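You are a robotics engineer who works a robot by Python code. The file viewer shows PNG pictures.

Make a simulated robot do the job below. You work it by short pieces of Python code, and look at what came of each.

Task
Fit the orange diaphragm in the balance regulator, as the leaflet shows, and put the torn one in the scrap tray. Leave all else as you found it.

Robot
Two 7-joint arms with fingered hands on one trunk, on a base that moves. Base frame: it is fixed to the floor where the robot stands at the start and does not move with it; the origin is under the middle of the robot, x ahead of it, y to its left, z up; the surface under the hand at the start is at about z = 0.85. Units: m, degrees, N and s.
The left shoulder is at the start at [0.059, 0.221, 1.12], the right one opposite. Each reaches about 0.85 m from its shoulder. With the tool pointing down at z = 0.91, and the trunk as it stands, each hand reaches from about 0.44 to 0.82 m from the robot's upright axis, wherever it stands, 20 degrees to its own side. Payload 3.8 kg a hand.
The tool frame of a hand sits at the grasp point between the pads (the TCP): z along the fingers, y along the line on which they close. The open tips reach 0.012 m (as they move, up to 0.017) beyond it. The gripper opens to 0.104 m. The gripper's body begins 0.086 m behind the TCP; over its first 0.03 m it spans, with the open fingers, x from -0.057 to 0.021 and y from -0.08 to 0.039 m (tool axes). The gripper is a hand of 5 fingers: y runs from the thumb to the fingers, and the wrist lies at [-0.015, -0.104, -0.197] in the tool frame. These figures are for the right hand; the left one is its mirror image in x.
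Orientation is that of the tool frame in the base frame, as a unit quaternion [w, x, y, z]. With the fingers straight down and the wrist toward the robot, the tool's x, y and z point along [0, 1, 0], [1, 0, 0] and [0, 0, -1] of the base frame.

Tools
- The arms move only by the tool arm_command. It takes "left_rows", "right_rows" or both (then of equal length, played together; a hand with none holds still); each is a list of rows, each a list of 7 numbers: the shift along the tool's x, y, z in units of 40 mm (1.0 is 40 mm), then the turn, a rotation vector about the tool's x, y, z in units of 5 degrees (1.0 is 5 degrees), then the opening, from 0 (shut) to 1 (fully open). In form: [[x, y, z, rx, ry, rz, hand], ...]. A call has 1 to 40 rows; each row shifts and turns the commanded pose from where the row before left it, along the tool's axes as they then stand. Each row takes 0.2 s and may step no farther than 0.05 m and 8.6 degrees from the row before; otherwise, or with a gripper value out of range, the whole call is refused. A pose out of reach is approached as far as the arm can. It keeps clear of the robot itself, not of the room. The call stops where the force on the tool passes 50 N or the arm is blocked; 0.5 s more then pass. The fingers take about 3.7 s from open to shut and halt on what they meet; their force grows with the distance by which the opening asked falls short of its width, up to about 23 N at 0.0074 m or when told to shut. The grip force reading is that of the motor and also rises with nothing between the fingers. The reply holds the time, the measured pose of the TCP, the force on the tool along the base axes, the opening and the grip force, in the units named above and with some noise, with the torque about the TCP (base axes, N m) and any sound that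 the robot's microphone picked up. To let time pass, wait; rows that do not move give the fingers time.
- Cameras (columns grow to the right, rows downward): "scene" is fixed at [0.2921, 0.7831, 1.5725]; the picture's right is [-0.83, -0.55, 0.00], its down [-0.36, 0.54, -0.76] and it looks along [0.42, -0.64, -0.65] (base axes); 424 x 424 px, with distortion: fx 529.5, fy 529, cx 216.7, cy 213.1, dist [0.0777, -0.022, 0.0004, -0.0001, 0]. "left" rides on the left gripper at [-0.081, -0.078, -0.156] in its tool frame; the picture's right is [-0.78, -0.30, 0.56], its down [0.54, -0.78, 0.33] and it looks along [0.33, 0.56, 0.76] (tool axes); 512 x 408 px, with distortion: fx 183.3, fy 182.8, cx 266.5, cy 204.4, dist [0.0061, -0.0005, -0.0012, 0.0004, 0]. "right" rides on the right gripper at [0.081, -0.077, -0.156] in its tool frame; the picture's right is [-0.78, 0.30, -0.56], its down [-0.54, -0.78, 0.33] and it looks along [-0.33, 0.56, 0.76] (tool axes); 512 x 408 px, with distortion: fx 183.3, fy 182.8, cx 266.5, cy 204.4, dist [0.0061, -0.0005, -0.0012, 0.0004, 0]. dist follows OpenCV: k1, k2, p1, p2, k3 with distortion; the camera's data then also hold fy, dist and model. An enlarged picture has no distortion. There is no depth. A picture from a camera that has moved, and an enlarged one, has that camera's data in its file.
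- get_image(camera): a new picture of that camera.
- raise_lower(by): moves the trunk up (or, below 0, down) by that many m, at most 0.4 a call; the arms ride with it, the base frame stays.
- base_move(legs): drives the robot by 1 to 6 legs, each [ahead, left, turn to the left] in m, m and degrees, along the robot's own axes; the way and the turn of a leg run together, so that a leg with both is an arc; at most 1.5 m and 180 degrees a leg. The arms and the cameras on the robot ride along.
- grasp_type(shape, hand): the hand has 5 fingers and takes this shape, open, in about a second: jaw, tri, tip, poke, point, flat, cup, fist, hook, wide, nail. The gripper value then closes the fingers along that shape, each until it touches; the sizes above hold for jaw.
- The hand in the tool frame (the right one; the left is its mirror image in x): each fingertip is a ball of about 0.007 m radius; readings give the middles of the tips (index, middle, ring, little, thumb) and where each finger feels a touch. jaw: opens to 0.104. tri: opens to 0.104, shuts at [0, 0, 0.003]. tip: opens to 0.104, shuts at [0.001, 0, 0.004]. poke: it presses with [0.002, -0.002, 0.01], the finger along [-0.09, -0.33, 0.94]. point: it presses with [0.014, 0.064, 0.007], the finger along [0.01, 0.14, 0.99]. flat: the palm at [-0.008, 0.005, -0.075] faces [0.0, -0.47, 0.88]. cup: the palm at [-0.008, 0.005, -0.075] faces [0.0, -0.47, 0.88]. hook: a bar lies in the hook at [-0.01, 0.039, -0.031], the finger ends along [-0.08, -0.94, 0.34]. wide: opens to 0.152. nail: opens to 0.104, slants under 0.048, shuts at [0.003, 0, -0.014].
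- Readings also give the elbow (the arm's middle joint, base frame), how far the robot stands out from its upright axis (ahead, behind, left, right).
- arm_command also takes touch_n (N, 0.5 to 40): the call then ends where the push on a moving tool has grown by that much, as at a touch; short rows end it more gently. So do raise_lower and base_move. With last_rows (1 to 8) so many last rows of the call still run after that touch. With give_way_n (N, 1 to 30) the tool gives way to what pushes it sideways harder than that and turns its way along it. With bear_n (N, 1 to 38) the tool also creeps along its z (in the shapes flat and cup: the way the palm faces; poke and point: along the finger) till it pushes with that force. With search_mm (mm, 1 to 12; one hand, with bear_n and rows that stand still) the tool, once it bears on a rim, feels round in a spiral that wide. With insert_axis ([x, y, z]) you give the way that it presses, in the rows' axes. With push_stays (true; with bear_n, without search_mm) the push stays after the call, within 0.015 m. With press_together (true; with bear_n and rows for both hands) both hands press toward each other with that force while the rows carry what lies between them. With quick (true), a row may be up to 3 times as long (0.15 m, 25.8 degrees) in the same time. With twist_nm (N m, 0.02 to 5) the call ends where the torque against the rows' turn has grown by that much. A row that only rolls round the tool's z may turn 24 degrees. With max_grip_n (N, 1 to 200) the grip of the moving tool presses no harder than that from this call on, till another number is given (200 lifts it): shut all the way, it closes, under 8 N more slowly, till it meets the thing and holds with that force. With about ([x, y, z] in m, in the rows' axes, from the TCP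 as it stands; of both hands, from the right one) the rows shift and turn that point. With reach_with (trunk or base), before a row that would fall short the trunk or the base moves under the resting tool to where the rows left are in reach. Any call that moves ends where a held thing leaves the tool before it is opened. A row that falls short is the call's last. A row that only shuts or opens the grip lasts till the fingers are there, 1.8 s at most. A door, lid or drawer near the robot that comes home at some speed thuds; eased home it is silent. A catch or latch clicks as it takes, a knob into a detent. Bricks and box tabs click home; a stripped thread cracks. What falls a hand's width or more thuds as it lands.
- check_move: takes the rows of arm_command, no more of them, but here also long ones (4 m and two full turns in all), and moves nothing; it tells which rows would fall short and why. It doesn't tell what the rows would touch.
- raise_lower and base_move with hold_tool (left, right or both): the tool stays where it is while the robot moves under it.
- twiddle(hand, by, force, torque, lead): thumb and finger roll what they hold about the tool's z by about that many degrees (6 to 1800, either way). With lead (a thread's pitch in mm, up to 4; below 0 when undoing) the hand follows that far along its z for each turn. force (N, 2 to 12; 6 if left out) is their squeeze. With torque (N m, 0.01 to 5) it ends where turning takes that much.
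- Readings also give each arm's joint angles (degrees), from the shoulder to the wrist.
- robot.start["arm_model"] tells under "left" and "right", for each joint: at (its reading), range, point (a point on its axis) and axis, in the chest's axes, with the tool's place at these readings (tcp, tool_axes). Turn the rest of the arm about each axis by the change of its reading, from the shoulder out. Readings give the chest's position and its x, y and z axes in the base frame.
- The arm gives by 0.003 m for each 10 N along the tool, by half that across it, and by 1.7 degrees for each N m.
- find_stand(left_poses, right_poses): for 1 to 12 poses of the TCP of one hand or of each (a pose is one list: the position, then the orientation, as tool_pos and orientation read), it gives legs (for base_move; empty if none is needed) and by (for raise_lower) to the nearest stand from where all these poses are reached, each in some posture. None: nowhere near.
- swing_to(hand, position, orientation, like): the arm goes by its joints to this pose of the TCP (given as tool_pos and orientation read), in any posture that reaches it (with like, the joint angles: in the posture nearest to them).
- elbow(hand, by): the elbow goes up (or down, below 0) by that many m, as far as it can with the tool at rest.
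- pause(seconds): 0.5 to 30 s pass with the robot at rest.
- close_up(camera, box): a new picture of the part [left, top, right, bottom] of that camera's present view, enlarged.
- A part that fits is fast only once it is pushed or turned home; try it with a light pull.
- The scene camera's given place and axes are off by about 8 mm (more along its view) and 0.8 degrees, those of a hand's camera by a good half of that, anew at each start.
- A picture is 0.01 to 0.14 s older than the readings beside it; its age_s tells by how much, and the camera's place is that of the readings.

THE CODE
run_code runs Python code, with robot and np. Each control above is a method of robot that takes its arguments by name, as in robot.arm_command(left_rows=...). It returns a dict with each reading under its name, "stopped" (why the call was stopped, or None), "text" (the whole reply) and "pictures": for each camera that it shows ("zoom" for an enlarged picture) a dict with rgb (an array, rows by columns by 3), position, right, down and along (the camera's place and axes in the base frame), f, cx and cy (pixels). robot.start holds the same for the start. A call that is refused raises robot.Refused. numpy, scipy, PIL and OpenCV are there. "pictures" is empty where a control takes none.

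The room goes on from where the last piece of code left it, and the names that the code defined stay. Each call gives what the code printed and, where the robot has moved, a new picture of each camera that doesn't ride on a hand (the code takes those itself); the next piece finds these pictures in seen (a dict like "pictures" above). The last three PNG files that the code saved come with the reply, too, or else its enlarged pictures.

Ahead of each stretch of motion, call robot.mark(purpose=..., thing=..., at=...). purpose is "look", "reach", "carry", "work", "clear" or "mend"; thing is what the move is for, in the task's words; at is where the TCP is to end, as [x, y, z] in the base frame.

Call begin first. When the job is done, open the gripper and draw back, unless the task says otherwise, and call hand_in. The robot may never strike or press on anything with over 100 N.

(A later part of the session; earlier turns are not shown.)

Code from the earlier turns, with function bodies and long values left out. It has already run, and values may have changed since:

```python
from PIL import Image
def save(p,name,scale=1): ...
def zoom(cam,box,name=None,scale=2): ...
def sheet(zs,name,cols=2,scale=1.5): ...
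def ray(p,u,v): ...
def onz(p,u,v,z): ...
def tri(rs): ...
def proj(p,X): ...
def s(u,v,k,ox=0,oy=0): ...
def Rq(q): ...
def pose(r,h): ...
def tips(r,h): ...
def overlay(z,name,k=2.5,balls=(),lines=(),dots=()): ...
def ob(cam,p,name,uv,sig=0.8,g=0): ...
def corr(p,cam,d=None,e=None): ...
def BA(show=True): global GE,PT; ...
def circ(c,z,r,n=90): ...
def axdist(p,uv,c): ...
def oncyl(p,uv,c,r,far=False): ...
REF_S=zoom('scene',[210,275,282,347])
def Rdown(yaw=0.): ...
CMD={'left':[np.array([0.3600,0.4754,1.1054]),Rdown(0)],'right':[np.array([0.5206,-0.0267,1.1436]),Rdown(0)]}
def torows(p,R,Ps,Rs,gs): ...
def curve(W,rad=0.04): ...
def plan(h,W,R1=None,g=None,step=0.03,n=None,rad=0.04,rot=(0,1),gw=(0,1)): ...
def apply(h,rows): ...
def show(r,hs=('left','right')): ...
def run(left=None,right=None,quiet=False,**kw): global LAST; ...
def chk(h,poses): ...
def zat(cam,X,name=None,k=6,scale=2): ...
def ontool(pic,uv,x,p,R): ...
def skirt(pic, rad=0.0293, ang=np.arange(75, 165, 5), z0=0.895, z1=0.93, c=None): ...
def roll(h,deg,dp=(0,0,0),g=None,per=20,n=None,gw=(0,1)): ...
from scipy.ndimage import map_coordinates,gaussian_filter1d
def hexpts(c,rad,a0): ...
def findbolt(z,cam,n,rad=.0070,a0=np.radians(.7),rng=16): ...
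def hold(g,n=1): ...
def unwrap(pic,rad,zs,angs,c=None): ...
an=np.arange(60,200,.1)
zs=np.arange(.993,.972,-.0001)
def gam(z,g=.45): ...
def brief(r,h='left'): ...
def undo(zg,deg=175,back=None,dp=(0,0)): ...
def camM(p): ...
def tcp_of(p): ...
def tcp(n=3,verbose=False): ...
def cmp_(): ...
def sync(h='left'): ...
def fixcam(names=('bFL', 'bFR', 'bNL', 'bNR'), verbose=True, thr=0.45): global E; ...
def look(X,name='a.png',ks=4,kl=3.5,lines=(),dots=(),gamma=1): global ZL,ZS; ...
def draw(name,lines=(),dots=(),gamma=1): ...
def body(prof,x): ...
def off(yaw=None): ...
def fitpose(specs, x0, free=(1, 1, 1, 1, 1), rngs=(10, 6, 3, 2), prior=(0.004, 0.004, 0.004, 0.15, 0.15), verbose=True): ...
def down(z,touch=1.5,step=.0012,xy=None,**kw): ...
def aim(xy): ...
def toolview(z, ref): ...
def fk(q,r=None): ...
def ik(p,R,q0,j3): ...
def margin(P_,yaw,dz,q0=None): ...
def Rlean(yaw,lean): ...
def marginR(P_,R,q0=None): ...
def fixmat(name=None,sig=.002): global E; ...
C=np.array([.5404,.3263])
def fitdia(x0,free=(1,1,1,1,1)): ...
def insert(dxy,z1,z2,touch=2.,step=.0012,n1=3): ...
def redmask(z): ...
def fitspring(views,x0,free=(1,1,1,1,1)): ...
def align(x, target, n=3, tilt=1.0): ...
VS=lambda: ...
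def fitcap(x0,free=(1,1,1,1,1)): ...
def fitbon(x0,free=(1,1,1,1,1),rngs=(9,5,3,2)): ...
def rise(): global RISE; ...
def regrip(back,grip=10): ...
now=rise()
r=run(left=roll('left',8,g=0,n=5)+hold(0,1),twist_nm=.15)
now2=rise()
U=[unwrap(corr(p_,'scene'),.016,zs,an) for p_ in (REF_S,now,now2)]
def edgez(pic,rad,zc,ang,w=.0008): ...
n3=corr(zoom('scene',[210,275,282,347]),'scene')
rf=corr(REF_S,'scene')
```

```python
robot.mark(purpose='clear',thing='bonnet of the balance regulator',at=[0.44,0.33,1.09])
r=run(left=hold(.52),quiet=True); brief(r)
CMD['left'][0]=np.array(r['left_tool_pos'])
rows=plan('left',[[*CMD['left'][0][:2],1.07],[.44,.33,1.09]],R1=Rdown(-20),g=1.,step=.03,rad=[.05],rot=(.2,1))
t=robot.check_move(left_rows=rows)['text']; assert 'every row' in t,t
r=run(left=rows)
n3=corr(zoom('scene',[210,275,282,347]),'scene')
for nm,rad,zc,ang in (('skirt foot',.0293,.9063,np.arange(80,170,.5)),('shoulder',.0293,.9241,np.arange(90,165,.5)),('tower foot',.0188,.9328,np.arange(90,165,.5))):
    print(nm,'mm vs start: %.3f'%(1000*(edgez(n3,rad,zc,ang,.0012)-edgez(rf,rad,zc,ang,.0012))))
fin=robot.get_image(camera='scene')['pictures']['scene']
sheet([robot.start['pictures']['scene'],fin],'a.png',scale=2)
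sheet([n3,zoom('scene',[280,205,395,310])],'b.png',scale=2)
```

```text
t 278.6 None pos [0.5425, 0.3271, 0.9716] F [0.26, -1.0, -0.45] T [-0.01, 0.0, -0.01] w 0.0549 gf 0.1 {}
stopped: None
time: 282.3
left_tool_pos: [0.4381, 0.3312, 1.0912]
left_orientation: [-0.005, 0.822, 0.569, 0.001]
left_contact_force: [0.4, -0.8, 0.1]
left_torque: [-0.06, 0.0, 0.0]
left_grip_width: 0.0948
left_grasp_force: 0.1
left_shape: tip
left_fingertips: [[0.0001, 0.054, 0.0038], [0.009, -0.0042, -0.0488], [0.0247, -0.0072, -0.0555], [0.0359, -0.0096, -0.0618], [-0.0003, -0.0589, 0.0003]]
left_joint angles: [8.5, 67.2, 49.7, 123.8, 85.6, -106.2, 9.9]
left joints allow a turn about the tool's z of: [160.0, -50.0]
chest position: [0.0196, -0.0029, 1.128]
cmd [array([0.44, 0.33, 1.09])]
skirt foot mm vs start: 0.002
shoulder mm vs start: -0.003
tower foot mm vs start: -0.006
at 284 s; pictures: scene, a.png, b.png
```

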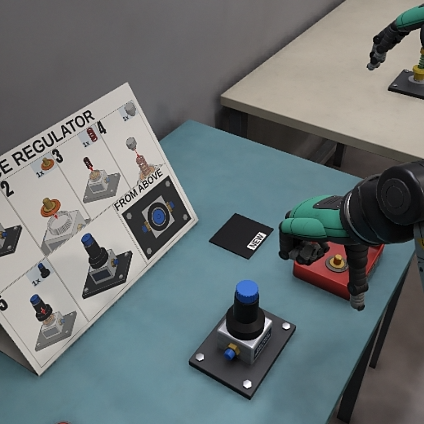

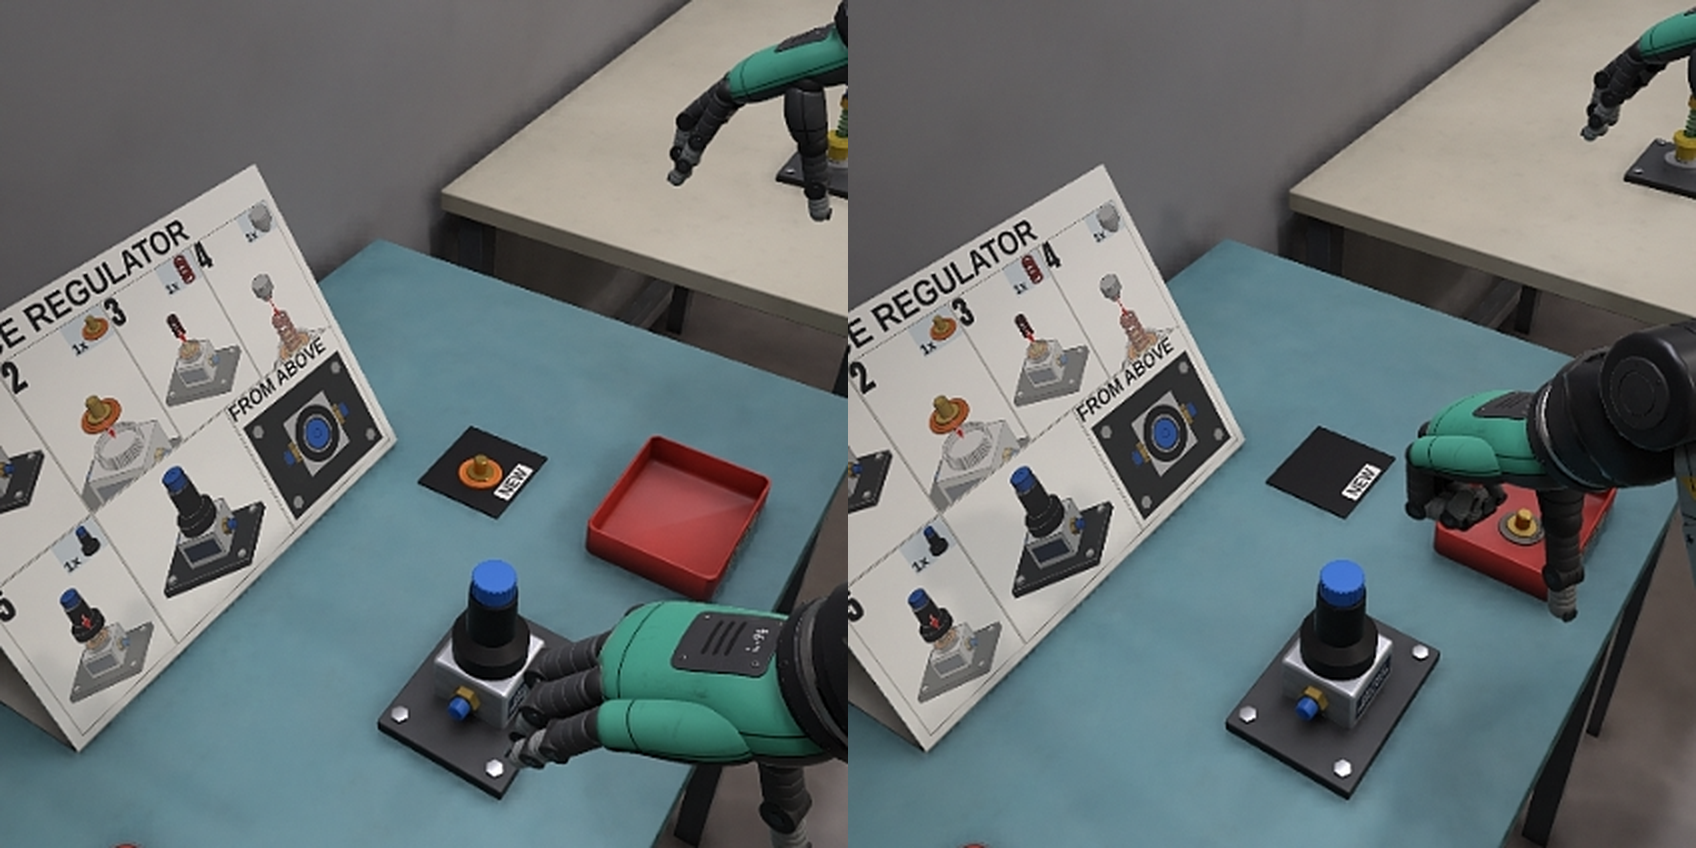

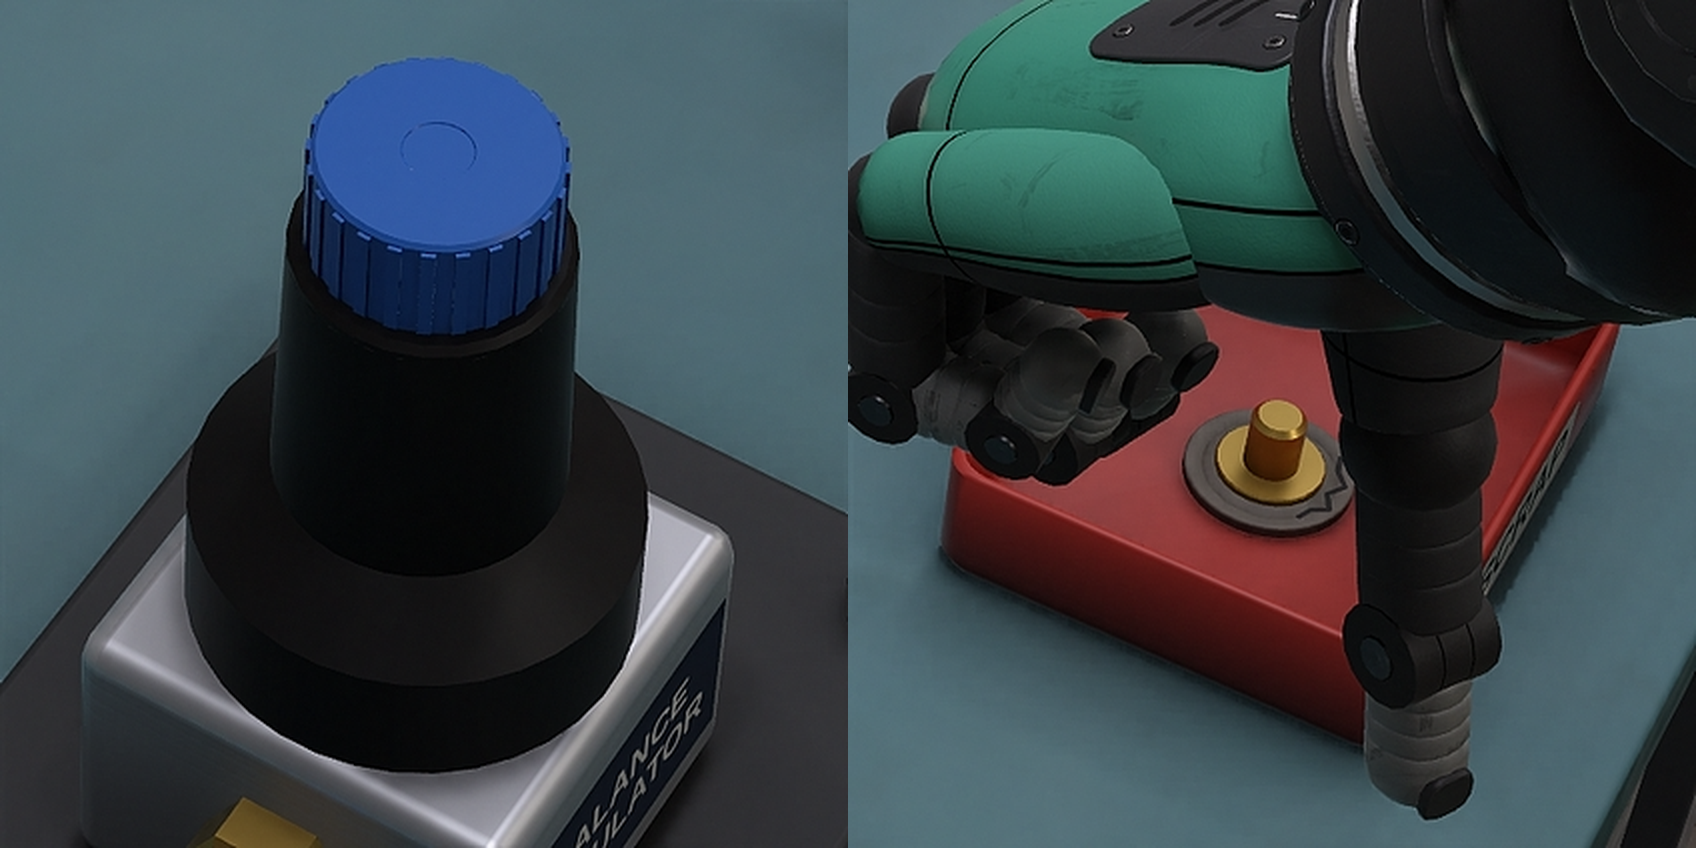

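Request:
hand_in()

```text
Handed in.
```

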